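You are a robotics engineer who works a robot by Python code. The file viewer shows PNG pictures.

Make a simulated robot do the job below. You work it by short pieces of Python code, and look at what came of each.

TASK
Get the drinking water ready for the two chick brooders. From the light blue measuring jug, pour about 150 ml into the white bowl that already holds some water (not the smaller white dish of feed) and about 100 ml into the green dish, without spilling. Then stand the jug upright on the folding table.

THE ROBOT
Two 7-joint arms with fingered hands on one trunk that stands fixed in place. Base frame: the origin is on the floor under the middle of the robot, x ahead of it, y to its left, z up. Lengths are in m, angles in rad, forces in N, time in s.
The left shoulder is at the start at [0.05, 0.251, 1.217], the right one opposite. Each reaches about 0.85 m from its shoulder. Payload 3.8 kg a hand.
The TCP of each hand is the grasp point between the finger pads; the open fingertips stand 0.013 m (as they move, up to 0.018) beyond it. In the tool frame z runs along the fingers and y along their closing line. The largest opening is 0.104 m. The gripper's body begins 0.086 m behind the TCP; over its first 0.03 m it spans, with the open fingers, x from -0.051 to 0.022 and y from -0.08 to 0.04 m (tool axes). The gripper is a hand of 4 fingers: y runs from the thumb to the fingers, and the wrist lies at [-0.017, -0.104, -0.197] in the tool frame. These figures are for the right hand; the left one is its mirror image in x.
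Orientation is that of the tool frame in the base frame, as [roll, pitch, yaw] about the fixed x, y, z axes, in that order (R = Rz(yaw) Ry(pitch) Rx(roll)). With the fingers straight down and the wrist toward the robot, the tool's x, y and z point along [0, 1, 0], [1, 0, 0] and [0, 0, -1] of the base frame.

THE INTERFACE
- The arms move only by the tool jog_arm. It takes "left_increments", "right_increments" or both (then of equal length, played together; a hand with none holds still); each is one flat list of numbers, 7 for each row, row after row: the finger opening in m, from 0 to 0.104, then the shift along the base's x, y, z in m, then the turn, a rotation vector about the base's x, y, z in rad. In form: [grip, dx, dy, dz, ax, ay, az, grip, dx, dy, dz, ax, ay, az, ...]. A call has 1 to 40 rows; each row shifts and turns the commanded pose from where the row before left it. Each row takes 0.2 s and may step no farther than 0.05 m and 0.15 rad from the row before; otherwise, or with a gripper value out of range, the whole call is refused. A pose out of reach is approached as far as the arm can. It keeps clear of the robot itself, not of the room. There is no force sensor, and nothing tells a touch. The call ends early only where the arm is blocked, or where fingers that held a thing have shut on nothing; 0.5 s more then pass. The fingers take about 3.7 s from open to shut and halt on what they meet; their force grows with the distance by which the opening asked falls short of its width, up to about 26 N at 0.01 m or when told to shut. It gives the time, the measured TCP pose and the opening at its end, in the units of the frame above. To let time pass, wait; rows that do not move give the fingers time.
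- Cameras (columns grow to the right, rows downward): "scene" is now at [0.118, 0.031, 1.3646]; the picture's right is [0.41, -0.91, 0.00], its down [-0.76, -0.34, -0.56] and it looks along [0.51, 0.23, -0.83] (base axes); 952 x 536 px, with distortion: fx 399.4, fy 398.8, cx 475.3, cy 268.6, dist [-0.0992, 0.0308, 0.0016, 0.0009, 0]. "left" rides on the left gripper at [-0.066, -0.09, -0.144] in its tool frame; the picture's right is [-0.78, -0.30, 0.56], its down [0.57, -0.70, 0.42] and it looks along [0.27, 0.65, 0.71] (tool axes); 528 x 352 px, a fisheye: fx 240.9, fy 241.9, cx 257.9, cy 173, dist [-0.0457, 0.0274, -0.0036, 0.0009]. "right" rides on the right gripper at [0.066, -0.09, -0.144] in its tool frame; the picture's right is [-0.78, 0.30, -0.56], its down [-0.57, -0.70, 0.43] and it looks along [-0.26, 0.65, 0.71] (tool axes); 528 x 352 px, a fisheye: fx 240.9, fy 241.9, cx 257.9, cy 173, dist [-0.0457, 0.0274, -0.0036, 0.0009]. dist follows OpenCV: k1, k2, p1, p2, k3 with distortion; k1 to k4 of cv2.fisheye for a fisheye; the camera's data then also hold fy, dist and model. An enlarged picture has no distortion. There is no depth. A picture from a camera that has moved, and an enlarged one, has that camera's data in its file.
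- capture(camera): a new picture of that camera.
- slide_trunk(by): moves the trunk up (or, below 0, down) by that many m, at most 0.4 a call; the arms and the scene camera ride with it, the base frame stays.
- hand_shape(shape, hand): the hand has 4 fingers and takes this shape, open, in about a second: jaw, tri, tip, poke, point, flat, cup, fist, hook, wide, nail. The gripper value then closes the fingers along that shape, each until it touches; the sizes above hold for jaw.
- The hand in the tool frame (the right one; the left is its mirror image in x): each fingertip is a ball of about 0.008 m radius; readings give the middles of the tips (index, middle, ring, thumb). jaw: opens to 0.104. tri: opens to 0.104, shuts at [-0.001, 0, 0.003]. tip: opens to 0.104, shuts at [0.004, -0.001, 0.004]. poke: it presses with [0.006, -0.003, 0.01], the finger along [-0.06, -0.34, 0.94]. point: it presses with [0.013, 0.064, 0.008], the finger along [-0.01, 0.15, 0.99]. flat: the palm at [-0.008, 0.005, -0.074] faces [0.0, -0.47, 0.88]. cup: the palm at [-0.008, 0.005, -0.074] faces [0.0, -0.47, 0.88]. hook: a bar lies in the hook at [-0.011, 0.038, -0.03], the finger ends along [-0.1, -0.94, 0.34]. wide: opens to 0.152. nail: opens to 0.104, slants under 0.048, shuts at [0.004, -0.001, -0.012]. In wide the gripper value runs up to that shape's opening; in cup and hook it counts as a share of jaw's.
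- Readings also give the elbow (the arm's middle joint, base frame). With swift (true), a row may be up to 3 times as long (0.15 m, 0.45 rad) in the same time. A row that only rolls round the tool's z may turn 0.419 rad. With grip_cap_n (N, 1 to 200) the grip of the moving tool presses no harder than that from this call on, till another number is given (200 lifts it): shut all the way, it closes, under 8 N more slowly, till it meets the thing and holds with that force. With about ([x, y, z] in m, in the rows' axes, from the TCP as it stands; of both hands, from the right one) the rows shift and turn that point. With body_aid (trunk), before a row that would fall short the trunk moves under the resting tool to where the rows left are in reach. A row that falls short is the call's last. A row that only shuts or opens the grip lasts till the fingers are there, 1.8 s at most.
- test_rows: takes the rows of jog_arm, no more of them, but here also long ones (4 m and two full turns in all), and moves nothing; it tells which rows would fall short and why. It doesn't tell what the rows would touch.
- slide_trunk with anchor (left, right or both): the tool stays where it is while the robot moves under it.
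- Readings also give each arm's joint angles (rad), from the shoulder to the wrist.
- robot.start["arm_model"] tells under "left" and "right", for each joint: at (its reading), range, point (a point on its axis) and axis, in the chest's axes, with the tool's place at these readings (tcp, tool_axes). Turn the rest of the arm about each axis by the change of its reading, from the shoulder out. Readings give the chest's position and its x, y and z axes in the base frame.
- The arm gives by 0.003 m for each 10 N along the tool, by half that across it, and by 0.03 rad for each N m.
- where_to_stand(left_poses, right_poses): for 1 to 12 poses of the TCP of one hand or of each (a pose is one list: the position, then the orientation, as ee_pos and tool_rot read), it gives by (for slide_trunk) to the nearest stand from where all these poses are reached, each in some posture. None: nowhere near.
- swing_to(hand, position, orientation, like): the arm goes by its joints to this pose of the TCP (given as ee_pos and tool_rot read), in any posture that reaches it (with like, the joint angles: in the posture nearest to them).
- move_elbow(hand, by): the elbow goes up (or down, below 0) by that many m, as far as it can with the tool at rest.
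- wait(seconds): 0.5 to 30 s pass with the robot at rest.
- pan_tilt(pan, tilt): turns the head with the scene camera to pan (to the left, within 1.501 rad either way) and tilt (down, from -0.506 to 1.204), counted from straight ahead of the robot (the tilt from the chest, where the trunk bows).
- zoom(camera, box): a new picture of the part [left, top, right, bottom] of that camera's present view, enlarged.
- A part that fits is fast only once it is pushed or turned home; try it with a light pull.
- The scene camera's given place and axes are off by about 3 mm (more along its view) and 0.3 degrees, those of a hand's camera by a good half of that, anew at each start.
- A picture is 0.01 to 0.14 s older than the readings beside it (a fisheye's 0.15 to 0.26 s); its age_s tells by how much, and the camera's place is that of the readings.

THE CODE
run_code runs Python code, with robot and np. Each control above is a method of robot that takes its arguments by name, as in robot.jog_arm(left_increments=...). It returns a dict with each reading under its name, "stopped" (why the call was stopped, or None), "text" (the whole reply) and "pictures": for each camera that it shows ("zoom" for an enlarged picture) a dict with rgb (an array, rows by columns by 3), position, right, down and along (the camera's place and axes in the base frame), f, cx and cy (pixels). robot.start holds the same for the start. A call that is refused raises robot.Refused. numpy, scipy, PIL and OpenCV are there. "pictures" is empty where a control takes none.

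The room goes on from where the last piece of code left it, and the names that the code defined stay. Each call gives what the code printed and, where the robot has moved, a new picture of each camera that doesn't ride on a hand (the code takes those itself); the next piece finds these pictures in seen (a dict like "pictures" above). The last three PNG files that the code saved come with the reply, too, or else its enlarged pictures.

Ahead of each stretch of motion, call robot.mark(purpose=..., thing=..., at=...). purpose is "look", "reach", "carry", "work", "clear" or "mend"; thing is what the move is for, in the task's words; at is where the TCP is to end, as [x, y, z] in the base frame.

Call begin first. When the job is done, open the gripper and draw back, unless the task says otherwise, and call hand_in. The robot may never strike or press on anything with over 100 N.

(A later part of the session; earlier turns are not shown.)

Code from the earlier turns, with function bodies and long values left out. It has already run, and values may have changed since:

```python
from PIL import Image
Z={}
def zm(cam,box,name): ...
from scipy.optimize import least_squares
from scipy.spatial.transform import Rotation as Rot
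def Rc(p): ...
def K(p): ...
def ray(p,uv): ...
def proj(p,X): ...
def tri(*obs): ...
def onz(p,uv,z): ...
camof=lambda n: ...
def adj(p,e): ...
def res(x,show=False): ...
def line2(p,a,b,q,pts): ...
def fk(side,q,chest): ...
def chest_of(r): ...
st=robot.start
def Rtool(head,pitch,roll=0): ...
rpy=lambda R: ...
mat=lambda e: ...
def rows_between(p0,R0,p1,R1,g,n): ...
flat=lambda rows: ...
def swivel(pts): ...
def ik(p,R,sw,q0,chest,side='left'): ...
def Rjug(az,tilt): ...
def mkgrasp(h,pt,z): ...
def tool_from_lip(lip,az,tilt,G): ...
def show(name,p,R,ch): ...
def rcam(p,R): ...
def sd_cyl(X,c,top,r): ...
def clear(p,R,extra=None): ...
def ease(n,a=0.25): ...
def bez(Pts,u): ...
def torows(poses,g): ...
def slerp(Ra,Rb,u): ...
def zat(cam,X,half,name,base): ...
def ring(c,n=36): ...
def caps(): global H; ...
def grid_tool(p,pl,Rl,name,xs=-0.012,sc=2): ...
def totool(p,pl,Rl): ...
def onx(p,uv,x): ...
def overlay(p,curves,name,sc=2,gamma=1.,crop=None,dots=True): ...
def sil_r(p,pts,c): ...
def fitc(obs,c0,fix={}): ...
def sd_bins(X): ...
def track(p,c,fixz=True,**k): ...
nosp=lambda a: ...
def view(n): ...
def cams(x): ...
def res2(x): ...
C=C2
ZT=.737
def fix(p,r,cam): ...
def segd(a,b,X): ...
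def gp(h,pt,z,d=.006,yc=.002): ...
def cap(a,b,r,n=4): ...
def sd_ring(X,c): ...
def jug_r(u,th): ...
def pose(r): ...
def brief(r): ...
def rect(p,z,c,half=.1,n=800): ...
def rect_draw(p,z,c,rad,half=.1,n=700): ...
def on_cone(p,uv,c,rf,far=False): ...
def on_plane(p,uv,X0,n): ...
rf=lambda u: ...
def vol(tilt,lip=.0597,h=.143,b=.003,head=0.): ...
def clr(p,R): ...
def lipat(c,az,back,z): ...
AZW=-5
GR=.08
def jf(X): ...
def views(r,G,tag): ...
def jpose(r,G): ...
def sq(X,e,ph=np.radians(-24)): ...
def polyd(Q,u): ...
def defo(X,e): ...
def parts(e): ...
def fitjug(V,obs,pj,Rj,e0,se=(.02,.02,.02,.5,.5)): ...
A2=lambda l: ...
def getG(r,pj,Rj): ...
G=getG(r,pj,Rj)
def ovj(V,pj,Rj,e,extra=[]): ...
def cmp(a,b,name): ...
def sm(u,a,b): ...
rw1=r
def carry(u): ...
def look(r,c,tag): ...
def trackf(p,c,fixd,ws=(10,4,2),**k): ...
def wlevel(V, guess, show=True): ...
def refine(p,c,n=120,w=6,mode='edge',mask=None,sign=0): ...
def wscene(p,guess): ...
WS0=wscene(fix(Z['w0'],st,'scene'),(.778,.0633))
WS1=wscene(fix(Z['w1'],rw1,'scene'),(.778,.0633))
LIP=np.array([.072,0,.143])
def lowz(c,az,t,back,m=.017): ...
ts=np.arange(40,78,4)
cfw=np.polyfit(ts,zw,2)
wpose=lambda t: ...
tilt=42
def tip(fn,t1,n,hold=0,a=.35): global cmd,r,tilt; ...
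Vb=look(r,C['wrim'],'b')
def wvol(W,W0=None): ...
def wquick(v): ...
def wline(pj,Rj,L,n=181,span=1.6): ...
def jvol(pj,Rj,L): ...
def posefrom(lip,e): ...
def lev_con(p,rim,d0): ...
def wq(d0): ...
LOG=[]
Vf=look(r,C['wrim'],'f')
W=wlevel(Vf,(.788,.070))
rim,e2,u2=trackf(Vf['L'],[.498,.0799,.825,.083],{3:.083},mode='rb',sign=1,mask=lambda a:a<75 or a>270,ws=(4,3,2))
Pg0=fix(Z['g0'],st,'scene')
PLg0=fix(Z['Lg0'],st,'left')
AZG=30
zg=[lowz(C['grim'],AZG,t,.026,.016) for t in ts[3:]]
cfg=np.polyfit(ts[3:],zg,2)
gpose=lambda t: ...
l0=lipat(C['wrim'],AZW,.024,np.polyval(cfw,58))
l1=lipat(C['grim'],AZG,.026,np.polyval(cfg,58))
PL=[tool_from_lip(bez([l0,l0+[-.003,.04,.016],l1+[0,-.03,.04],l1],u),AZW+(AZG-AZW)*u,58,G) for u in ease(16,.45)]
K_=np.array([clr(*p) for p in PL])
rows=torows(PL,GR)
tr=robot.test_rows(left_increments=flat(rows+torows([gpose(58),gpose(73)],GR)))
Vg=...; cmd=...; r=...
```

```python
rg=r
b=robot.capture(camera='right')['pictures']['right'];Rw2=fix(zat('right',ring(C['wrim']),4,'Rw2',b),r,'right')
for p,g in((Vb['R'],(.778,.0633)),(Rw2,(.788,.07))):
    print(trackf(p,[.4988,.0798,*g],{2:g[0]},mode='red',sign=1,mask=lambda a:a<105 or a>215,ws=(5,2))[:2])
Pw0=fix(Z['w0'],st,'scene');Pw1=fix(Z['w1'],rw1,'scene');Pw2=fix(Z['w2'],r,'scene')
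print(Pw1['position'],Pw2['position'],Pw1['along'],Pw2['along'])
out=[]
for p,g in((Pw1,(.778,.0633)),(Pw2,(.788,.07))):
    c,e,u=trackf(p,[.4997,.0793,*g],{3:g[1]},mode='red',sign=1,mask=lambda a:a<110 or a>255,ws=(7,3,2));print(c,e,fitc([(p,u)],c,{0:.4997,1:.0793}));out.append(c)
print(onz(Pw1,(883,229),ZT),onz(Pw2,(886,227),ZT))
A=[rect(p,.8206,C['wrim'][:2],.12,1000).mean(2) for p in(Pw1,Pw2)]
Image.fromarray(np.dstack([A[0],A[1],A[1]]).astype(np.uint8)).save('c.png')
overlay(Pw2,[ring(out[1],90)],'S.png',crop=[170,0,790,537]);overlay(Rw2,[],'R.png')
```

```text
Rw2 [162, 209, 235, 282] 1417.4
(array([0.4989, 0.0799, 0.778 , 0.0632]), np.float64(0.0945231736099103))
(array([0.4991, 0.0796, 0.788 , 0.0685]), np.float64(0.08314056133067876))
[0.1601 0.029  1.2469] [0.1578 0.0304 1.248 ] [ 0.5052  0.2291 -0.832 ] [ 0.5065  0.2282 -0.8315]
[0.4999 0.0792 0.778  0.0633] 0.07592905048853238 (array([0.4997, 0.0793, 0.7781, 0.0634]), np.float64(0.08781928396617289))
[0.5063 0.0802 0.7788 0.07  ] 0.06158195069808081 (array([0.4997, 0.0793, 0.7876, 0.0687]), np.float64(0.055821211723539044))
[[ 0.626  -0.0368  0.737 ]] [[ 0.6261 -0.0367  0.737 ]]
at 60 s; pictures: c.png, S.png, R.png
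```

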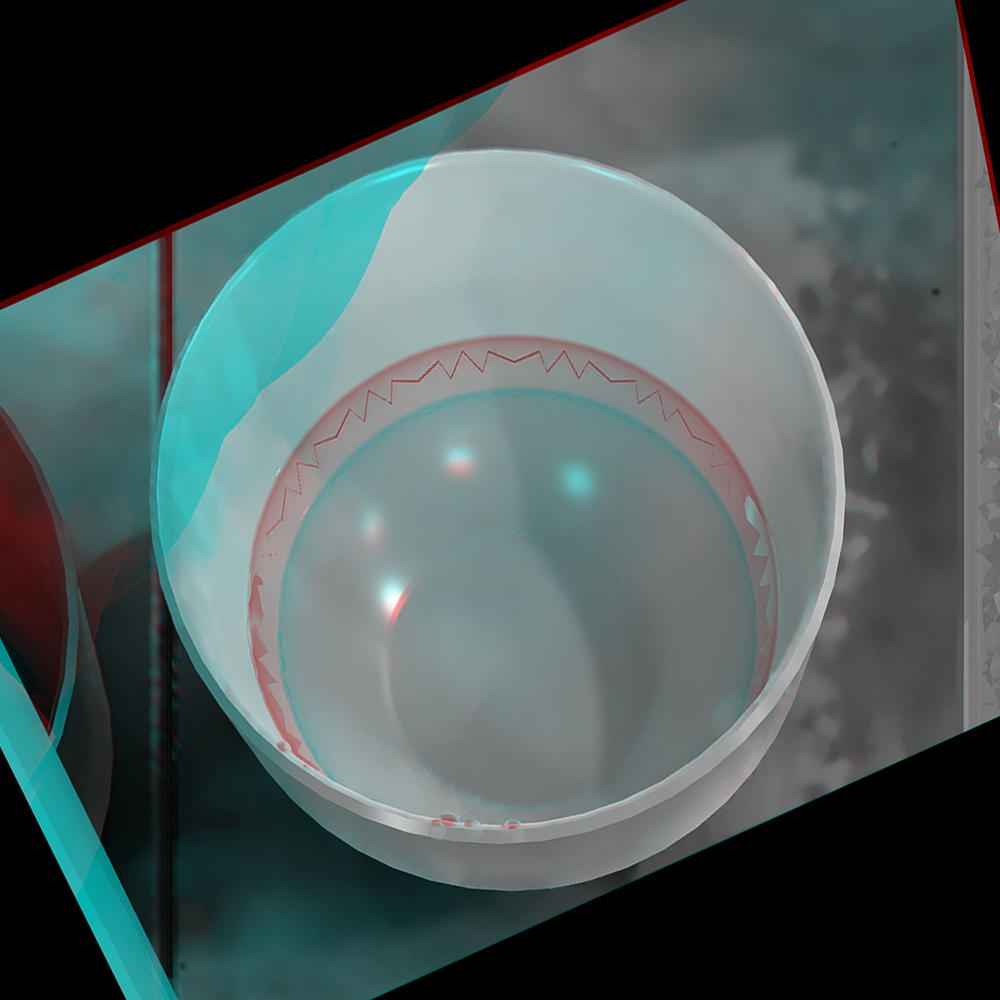

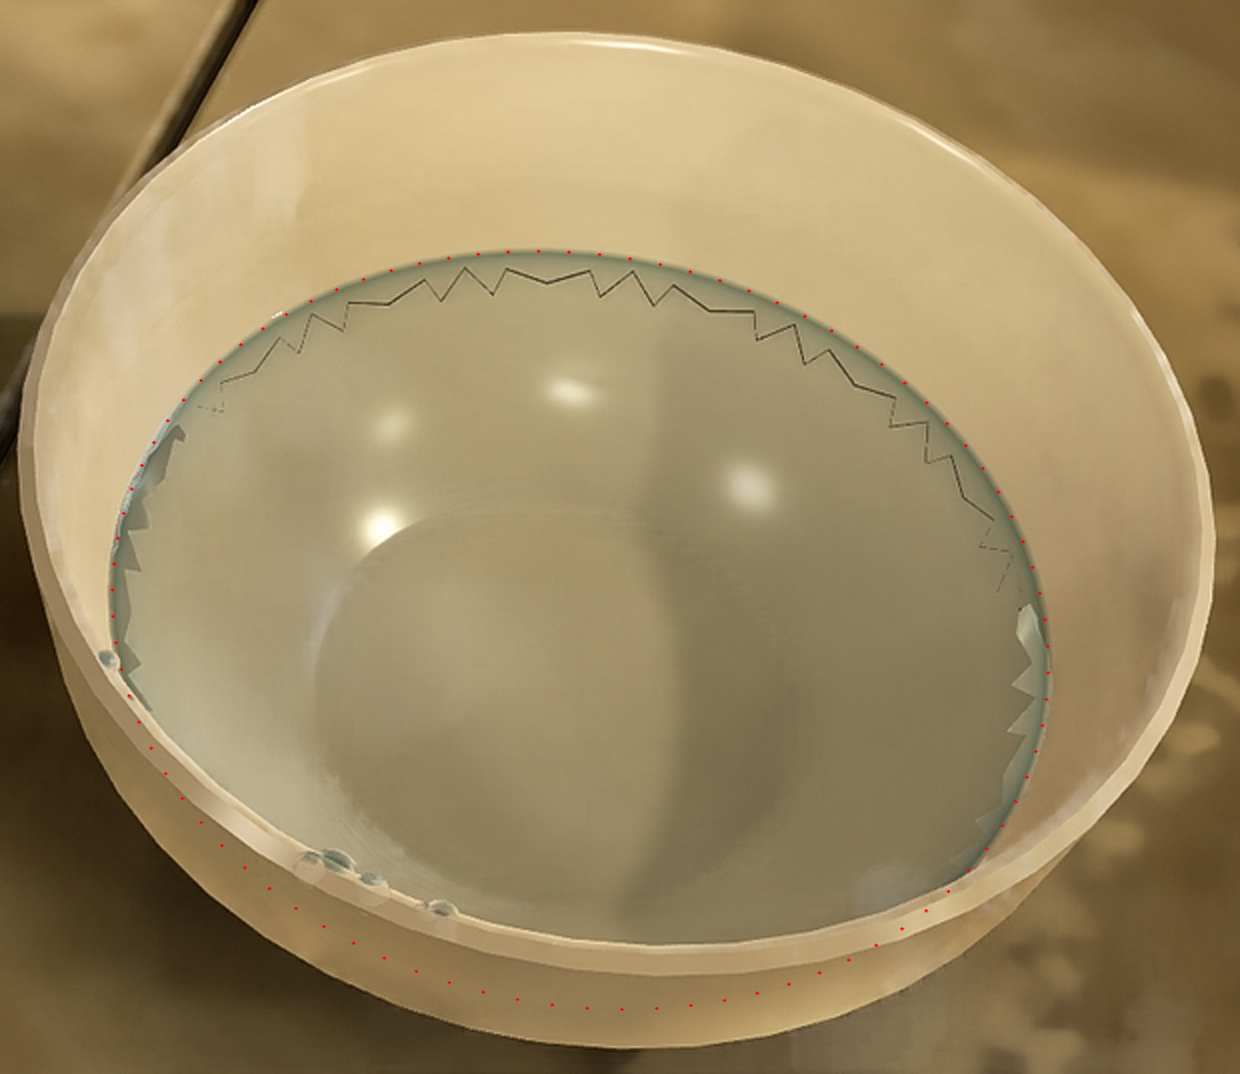

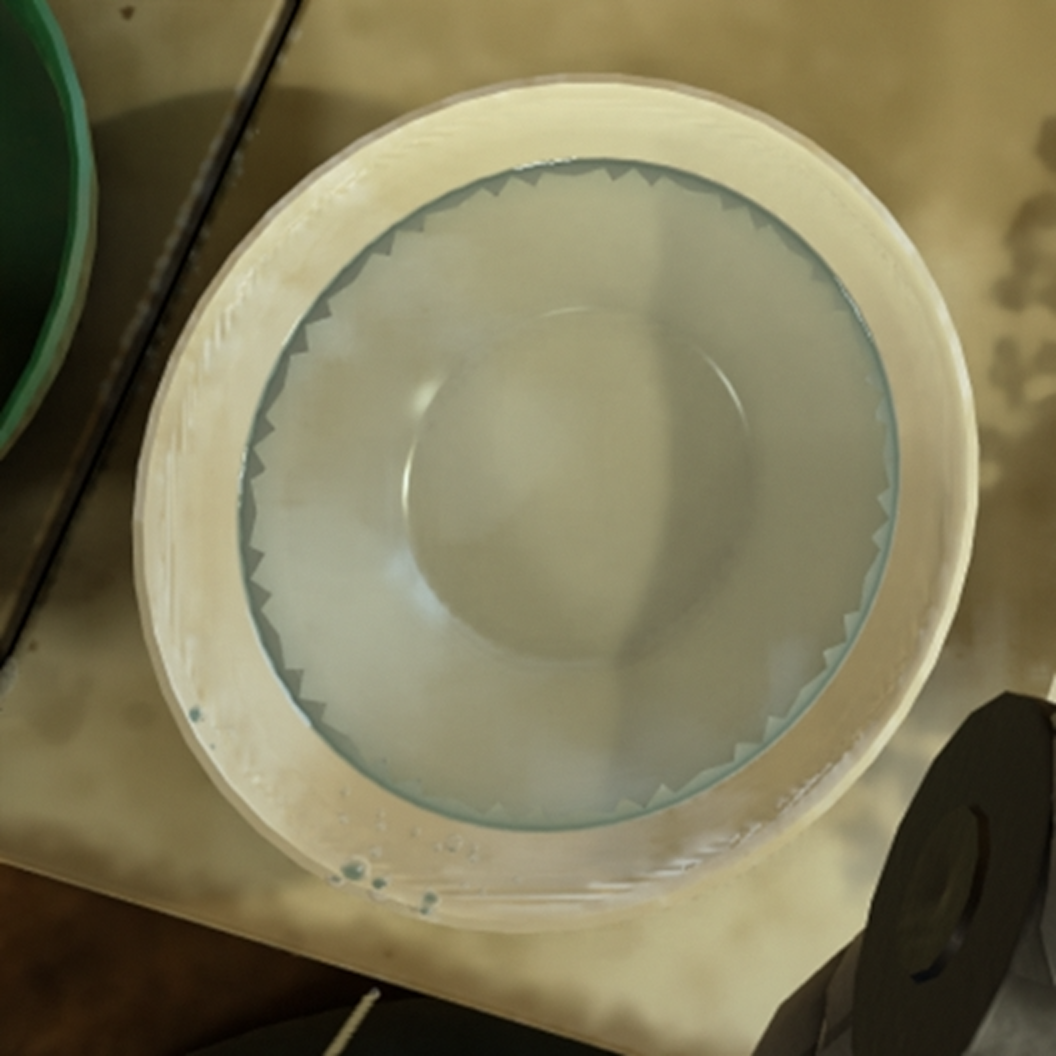

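```python
def tipseq(fn,tl,hold=0):
    global cmd,tilt,r
    PL=[cmd]+[fn(t) for t in tl]
    r=robot.jog_arm(left_increments=flat(torows(PL,GR)+[[GR,0,0,0,0,0,0]]*hold));cmd=PL[-1];tilt=tl[-1]
    pj,Rj=jpose(r,G);print(r['time'],r['stopped'],'lip',pj+Rj@LIP,Rot.from_matrix(Rj).as_euler('ZYX',degrees=True),r['left_width'],r['left_elbow'])
Lg_dry=fix(robot.zoom(camera='left',box=[150,20,240,110])['pictures']['zoom'],r,'left')
robot.mark(purpose='work',thing='pour about 100 ml into the green dish',at=[float(v) for v in gpose(72)[0]])
tl=[58.5,59.6,61,62.4,63.6,64.6,65.3,65.9]+list(np.linspace(66.4,71.8,13))+[72.]
tipseq(gpose,tl,hold=1)
GL=[fix(robot.zoom(camera='left',box=[109,0,266,160])['pictures']['zoom'],r,'left') for i in range(5)];rgp=r
tip(gpose,62,6,a=.3)
Image.fromarray((255*(np.vstack([np.hstack([p['rgb'] for p in GL[:2]]),np.hstack([p['rgb'] for p in GL[3:]])])/255)**.6).astype(np.uint8)).save('seq.png')
Vh=look(r,C['grim'],'h');overlay(Vh['L'],[],'L.png',gamma=.6);overlay(Vh['R'],[],'R.png',gamma=.6)
Image.open('seq.png').copy().save('seq2.png');print(r['left_fingertips'])
```

```text
22 rows; max step 0.0007 0.0244
64.8 None lip [0.4685 0.2664 0.8484] [29.3801 72.2382 -0.5363] 0.0985 [0.0398, 0.5328, 0.9538]
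6 rows; max step 0.0016 0.0365
67.9 None lip [0.4674 0.2662 0.8606] [29.7095 62.1608 -0.0641] 0.0985 [0.0308, 0.5328, 0.955]
Lh [110, 0, 269, 156] 517.8
Rh [99, 185, 167, 259] 1192.6
RJh [86, 221, 151, 262] 1142.7
[[-0.0124, 0.0575, 0.0028], [0.0109, 0.0539, 0.0039], [0.0338, 0.0521, 0.0009], [0.0046, -0.0609, 0.0008]]
at 69 s; pictures: scene, L.png, R.png, seq2.png
```

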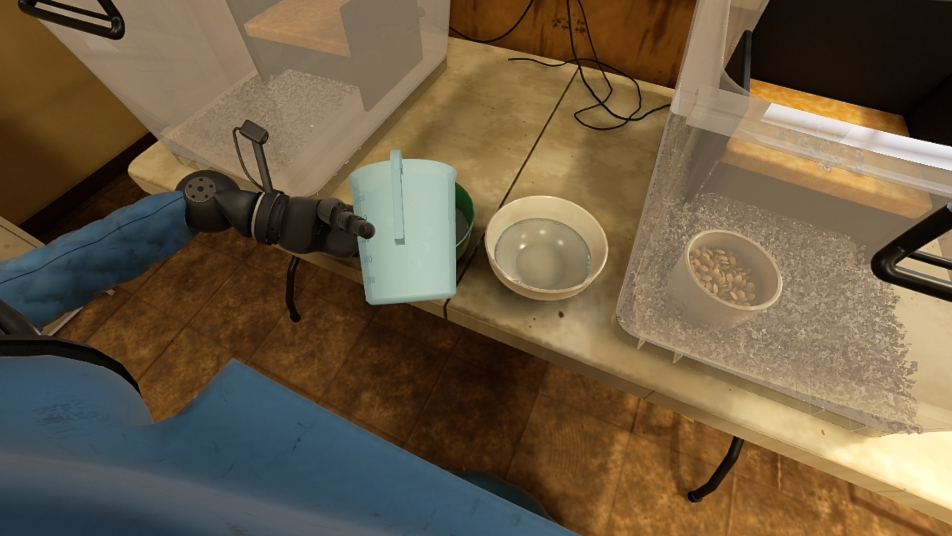

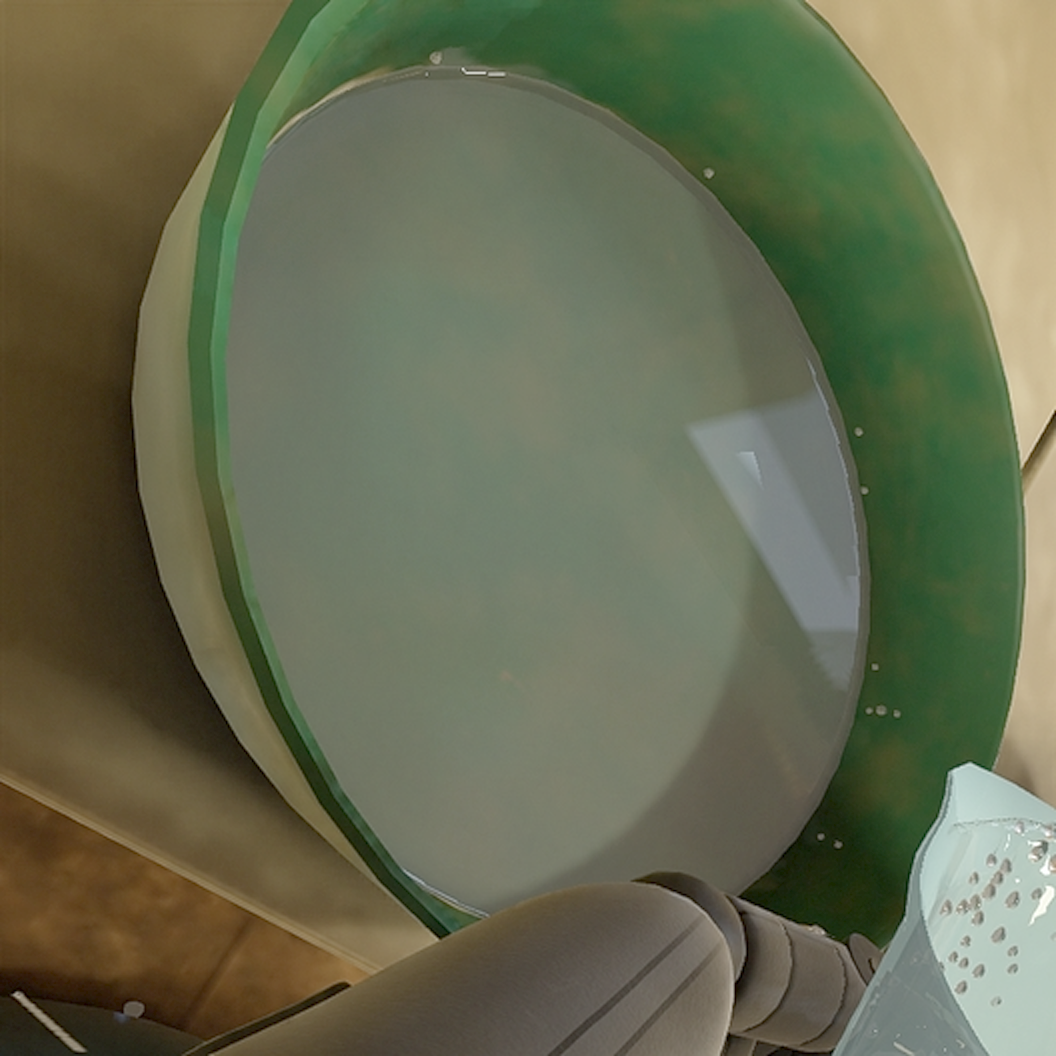

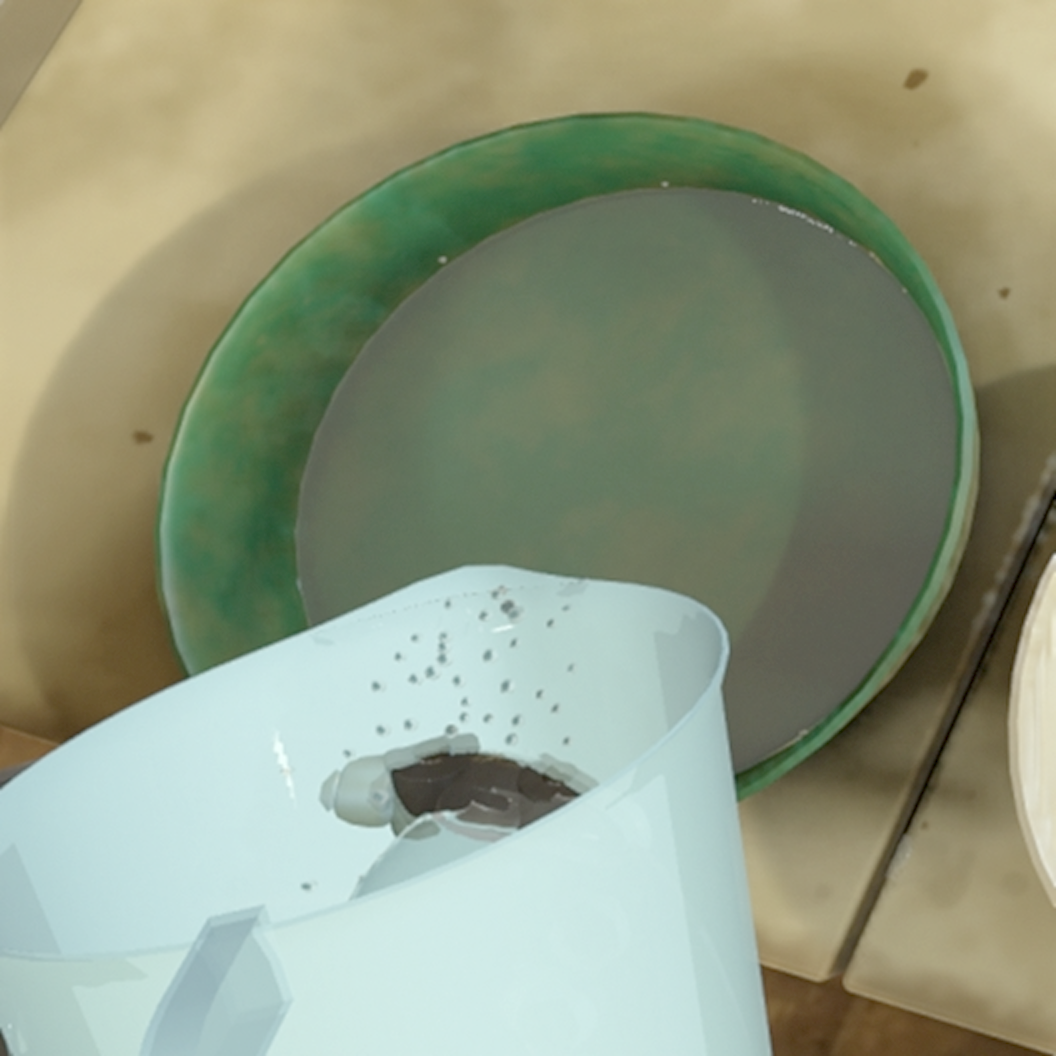

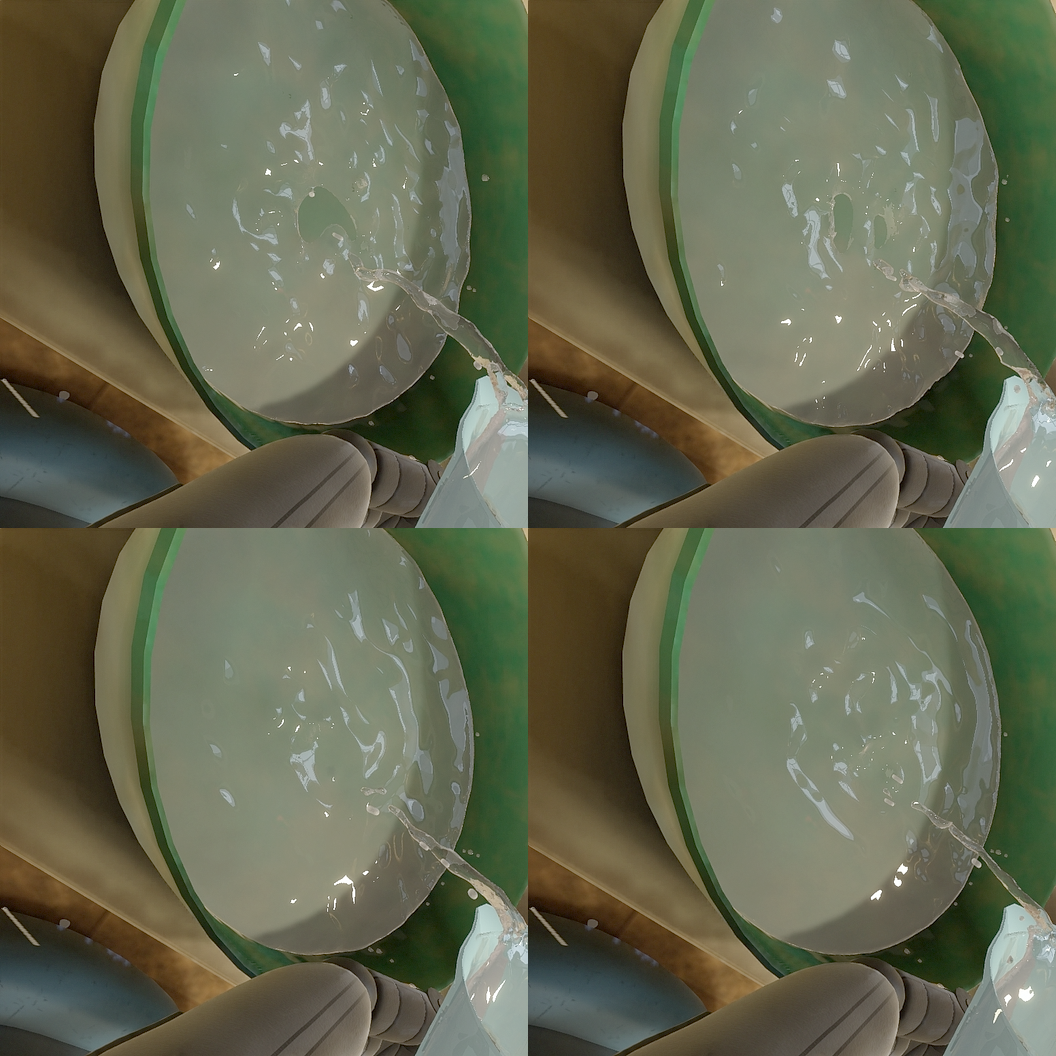

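```python
r=robot.wait(seconds=2.5)
Vi=look(r,C['grim'],'i');ri=r
def grim_fit(p,**k):
    return trackf(p,C['grim']+[0,-.001,.001,0],{3:.0901},mode='rg',sign=1,ws=(7,3,2),**k)
mL=lambda a:a<100 or a>290
rim0,e,u=grim_fit(Vg['L'],mask=mL);print('dry rim',rim0,e)
b0,e,ub=trackf(Vg['L'],[*rim0[:2],rim0[2]-.0495,.079],{0:rim0[0],1:rim0[1]},mode='edge',sign=0,mask=lambda a:a<75 or a>275,ws=(4,2));print('dry bottom',b0,e,rim0[2]-b0[2])
overlay(Vg['L'],[ring(rim0,90),ring(b0,90)],'o1.png',gamma=.45)
for V in(Vh,Vi):
    rim,e,u=grim_fit(V['L'],mask=mL);print('rim',rim,e)
    w,e,u=trackf(V['L'],[*rim[:2],rim[2]-.045,.08],{0:rim[0],1:rim[1]},mode='rg',sign=-1,mask=lambda a:a<60 or a>255,ws=(8,3,2));print('water',w,e,rim[2]-w[2])
overlay(Vi['L'],[ring(rim,90),ring(w,90)],'o2.png',gamma=.45);overlay(Vi['R'],[],'R.png',gamma=.6)
```

```text
Li [110, 0, 269, 156] 517.8
Ri [99, 185, 167, 259] 1192.6
RJi [86, 221, 151, 262] 1142.7
dry rim [0.488  0.2791 0.7955 0.0901] 0.09350312049316578
dry bottom [0.488  0.2791 0.7466 0.0783] 0.13461768864388157 0.04888234269664615
rim [0.4895 0.2778 0.7964 0.0901] 0.1149403322374537
water [0.4895 0.2778 0.7529 0.0792] 0.1627254705921094 0.04341042013517149
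rim [0.4898 0.2776 0.796  0.0901] 0.06119303126864151
water [0.4898 0.2776 0.7527 0.0791] 0.1769793385923285 0.043383392609699256
at 71 s; pictures: scene, o1.png, o2.png, R.png
```

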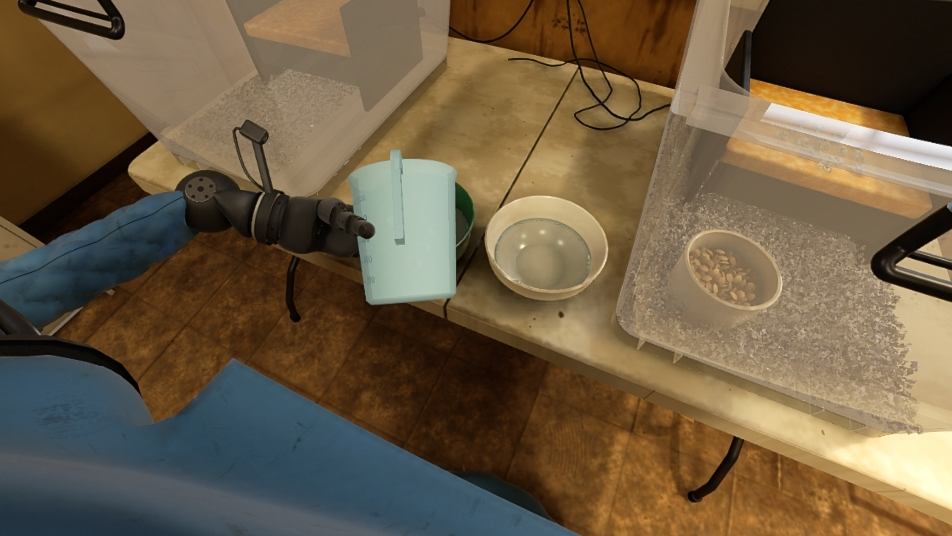

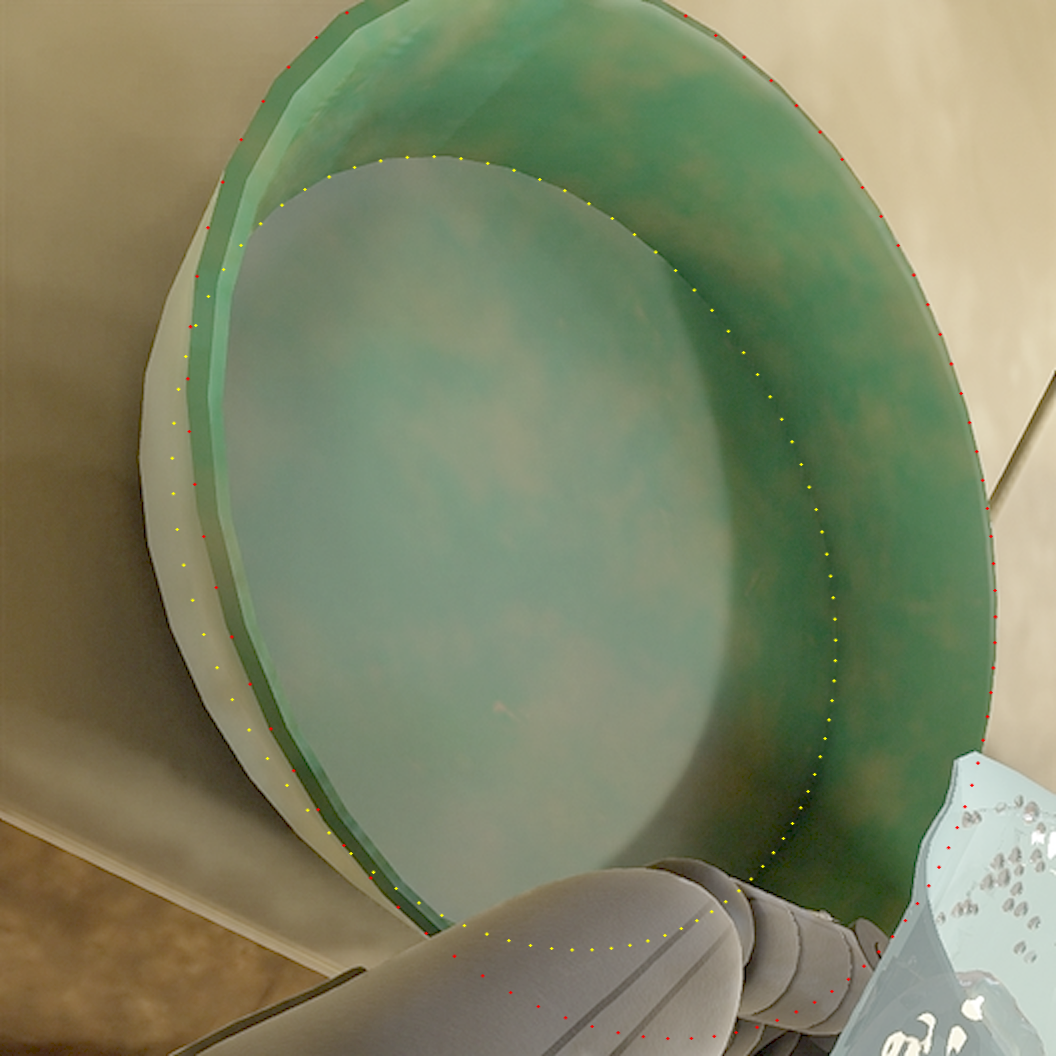

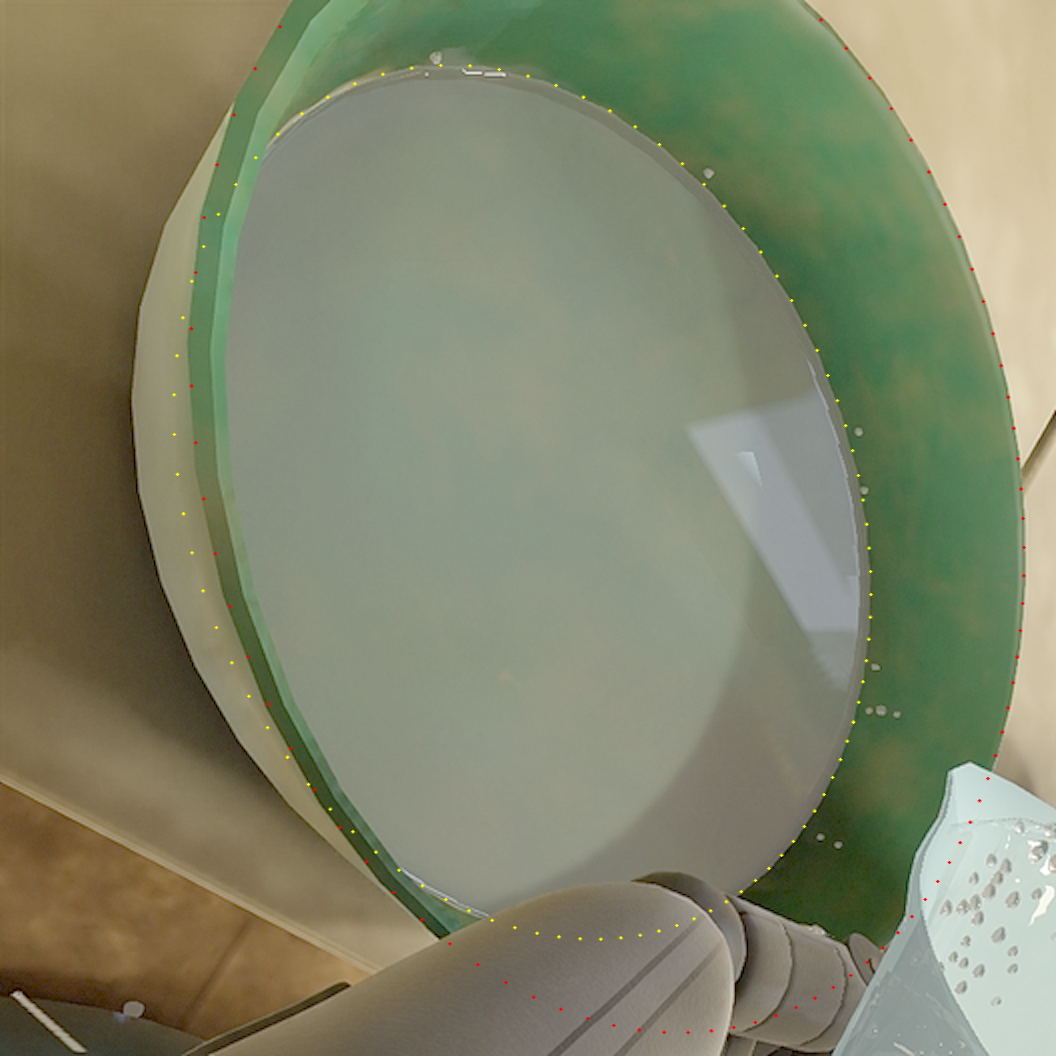

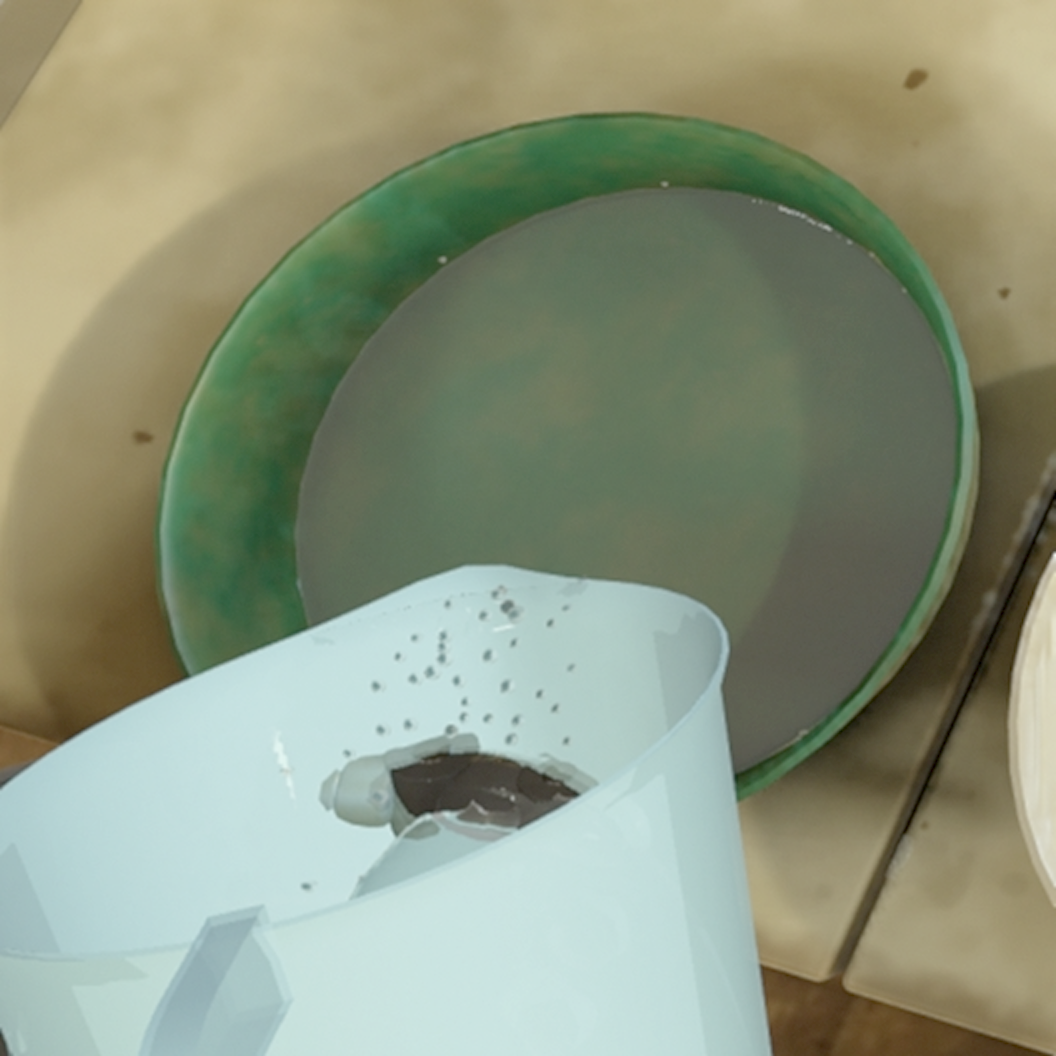

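```python
r=robot.wait(seconds=2.5)
Vj=look(r,C['grim'],'j')
rim,e,u=grim_fit(Vj['L'],mask=mL);print('rim',rim,e)
w,e,u=trackf(Vj['L'],[*rim[:2],rim[2]-.045,.08],{0:rim[0],1:rim[1]},mode='rg',sign=-1,mask=lambda a:a<60 or a>255,ws=(8,3,2));print('water',w,e,rim[2]-w[2])
overlay(Vj['L'],[ring(rim,90),ring(w,90)],'o2.png',gamma=.45);overlay(Vj['R'],[],'R.png',gamma=.6)
pz=fix(robot.zoom(camera='left',box=[150,10,240,100])['pictures']['zoom'],r,'left')
overlay(pz,[ring(rim,180),ring(w,180),ring([*rim[:2],rim[2]-.0489,.0783],180)],'o3.png',gamma=.5)
```

```text
Lj [110, 0, 269, 156] 517.8
Rj [99, 185, 167, 259] 1192.6
RJj [86, 221, 151, 262] 1142.7
rim [0.4895 0.2777 0.7963 0.0901] 0.08844897872448132
water [0.4895 0.2777 0.7529 0.0792] 0.17687976316834583 0.04336884445993805
at 74 s; pictures: scene, o2.png, R.png, o3.png
```

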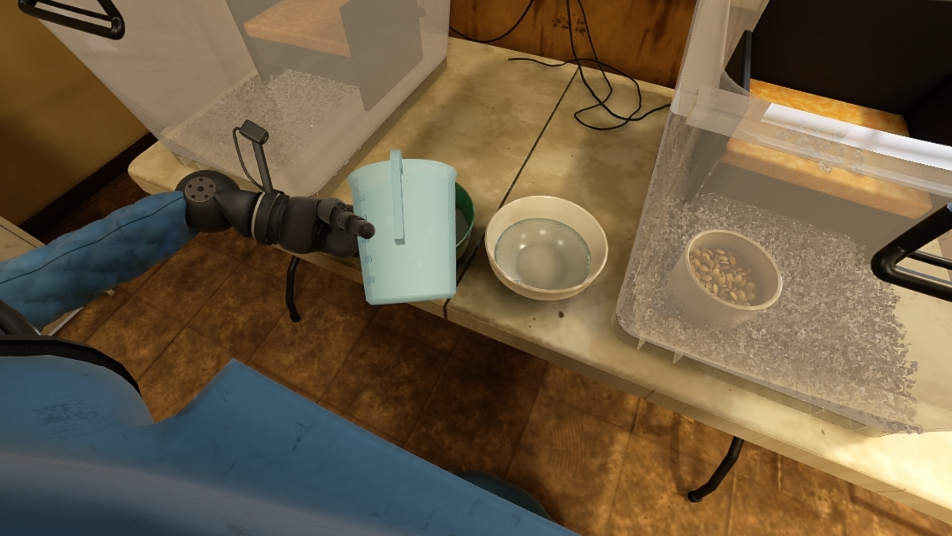

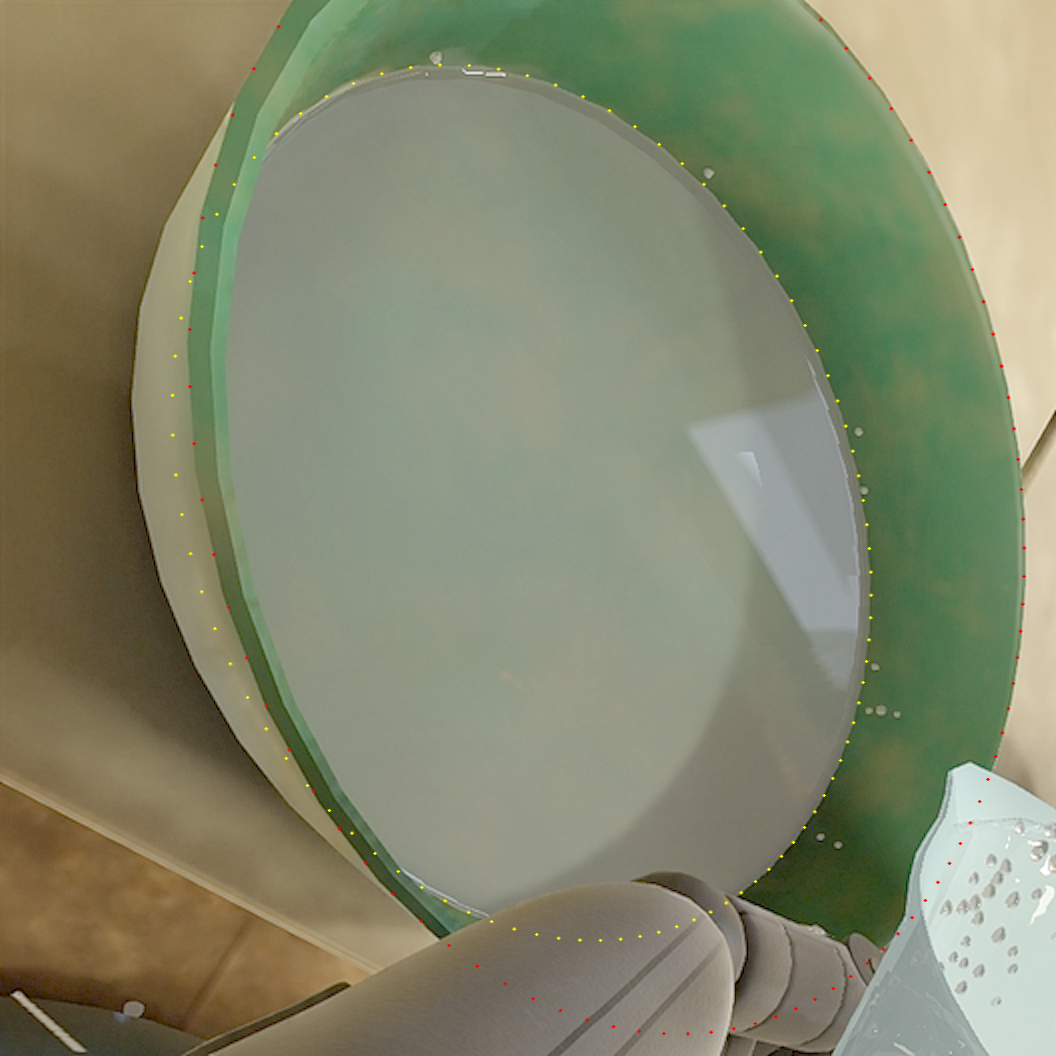

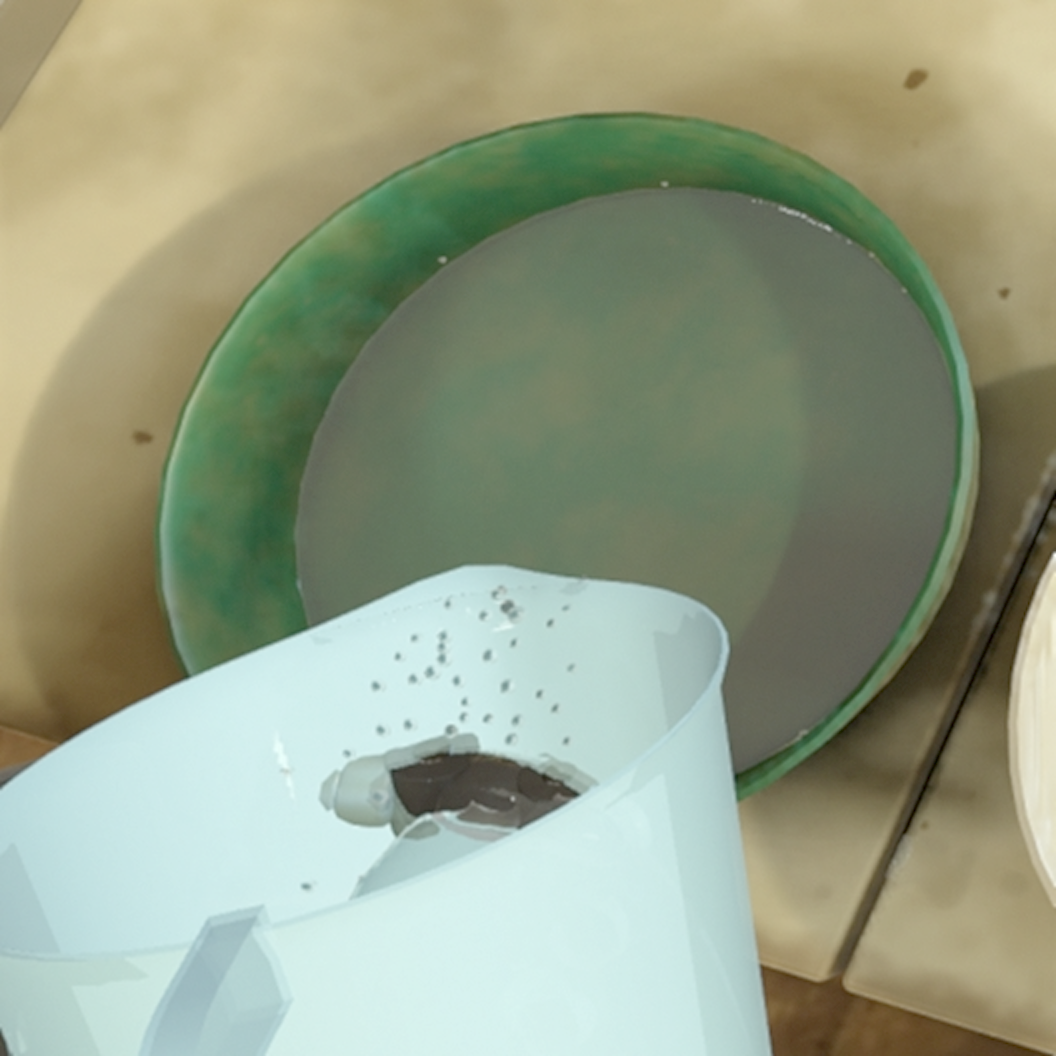

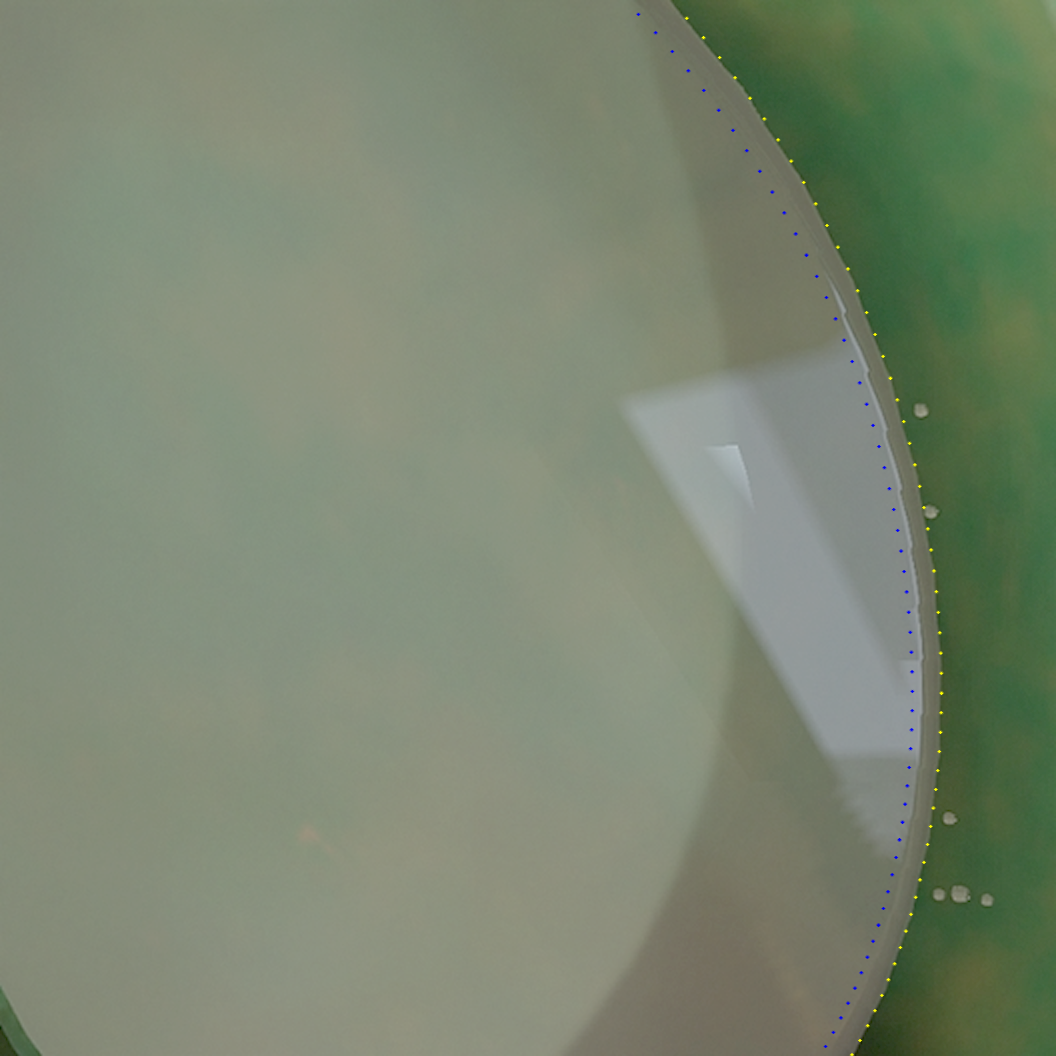

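```python
from scipy.ndimage import map_coordinates, gaussian_filter
def feat(p,s1=1.,s2=8.):
    L=np.log(p['rgb'].astype(float)+4);g=L[...,0]-L[...,1]*.8;return gaussian_filter(g,s1)-gaussian_filter(g,s2)
def samp(F,u):return map_coordinates(F,[u[:,1],u[:,0]],order=1,mode='nearest')
def refr(p,X,h):
    o=p['position'];d=X[:,:2]-o[:2];D=np.linalg.norm(d,axis=1);Hh=o[2]-X[:,2]-h;a=D.copy()
    for i in range(6):
        si=a/np.hypot(a,Hh);a=D-h*np.tan(np.arcsin(si/1.333))
    return np.c_[o[:2]+d*(a/D)[:,None],X[:,2]+h]
def ncc_res(a,b):return (a-a.mean())/a.std()-(b-b.mean())/b.std()
def depth_refr(pd,pw,c,zb,sel,wall_ang,free):
    Fd,Fw=feat(pd),feat(pw)
    t,k=np.meshgrid(np.radians(np.linspace(*wall_ang,300)),np.linspace(.35,1.08,50));rr=.0783+k*.0085
    Wl=np.c_[(c[0]+rr*np.cos(t)).ravel(),(c[1]+rr*np.sin(t)).ravel(),(zb+k*.0489).ravel()]
    ins=lambda p,X:(proj(p,X).min(1)>10)&(proj(p,X).max(1)<518)
    Wl=Wl[ins(pd,Wl)&ins(pw,Wl)];a=samp(Fd,proj(pd,Wl))
    ex=lambda x:np.r_[x,np.zeros(6-len(x))]*1e-3
    s=least_squares(lambda x:np.r_[ncc_res(a,samp(Fw,proj(adj(pw,ex(x)),Wl))),x*.5],np.zeros(free),loss='soft_l1',diff_step=None)
    q=adj(pw,ex(s.x));g=np.arange(-.07,.07,.0005);xx,yy=np.meshgrid(g,g);B=np.c_[xx.ravel(),yy.ravel()];B=B[sel(B)];B=np.c_[B+c[:2],np.full(len(B),zb)]
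    a=samp(Fd,proj(pd,B));hs=np.arange(-.002,.012,.0001);cs=[np.corrcoef(a,samp(Fw,proj(q,refr(q,B,h))))[0,1] for h in hs]
    s3=least_squares(lambda x:ncc_res(a,samp(Fw,proj(q,B+[x[0]*1e-3,x[1]*1e-3,0]))),[0.,0.])
    print('cam',s.x.round(2),'depth',hs[np.argmax(cs)].round(4),'ncc',round(max(cs),3),'shift',s3.x,'expected for 5mm',((refr(q,B,.005)-q['position'])*((zb-q['position'][2])/(zb+.005-q['position'][2]))+q['position']-B).mean(0)*1e3)
for V in(Vh,Vi,Vj):
    depth_refr(Vg['R'],V['R'],np.array([.4885,.2805]),.743,lambda B:(np.linalg.norm(B-[.022,.008],axis=1)<.036),(-20,130),2)
for V in(Vh,Vi,Vj):
    depth_refr(Vg['L'],V['L'],rim0,b0[2],lambda B:(np.linalg.norm(B-[.005,0],axis=1)<.042),(-90,95),3)
```

```text
cam [-0.05  0.01] depth 0.0042 ncc 0.947 shift [-0.0979  0.3872] expected for 5mm [0.0012 0.45   0.    ]
cam [-0.09 -0.01] depth 0.0044 ncc 0.943 shift [-0.07    0.4056] expected for 5mm [0.0012 0.4501 0.    ]
cam [-0.08 -0.02] depth 0.0045 ncc 0.95 shift [-0.0858  0.4141] expected for 5mm [0.0012 0.4501 0.    ]
cam [-1.9   1.4  -0.48] depth 0.004 ncc 0.753 shift [ 0.4892 -0.7297] expected for 5mm [ 0.7397 -0.7773  0.    ]
cam [-1.85  1.39 -0.48] depth 0.0042 ncc 0.761 shift [ 0.5016 -0.7336] expected for 5mm [ 0.7393 -0.7771  0.    ]
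cam [-1.91  1.41 -0.43] depth 0.0041 ncc 0.761 shift [ 0.4526 -0.7493] expected for 5mm [ 0.7395 -0.7771  0.    ]
at 74 s; pictures: none, as the robot has not moved
```

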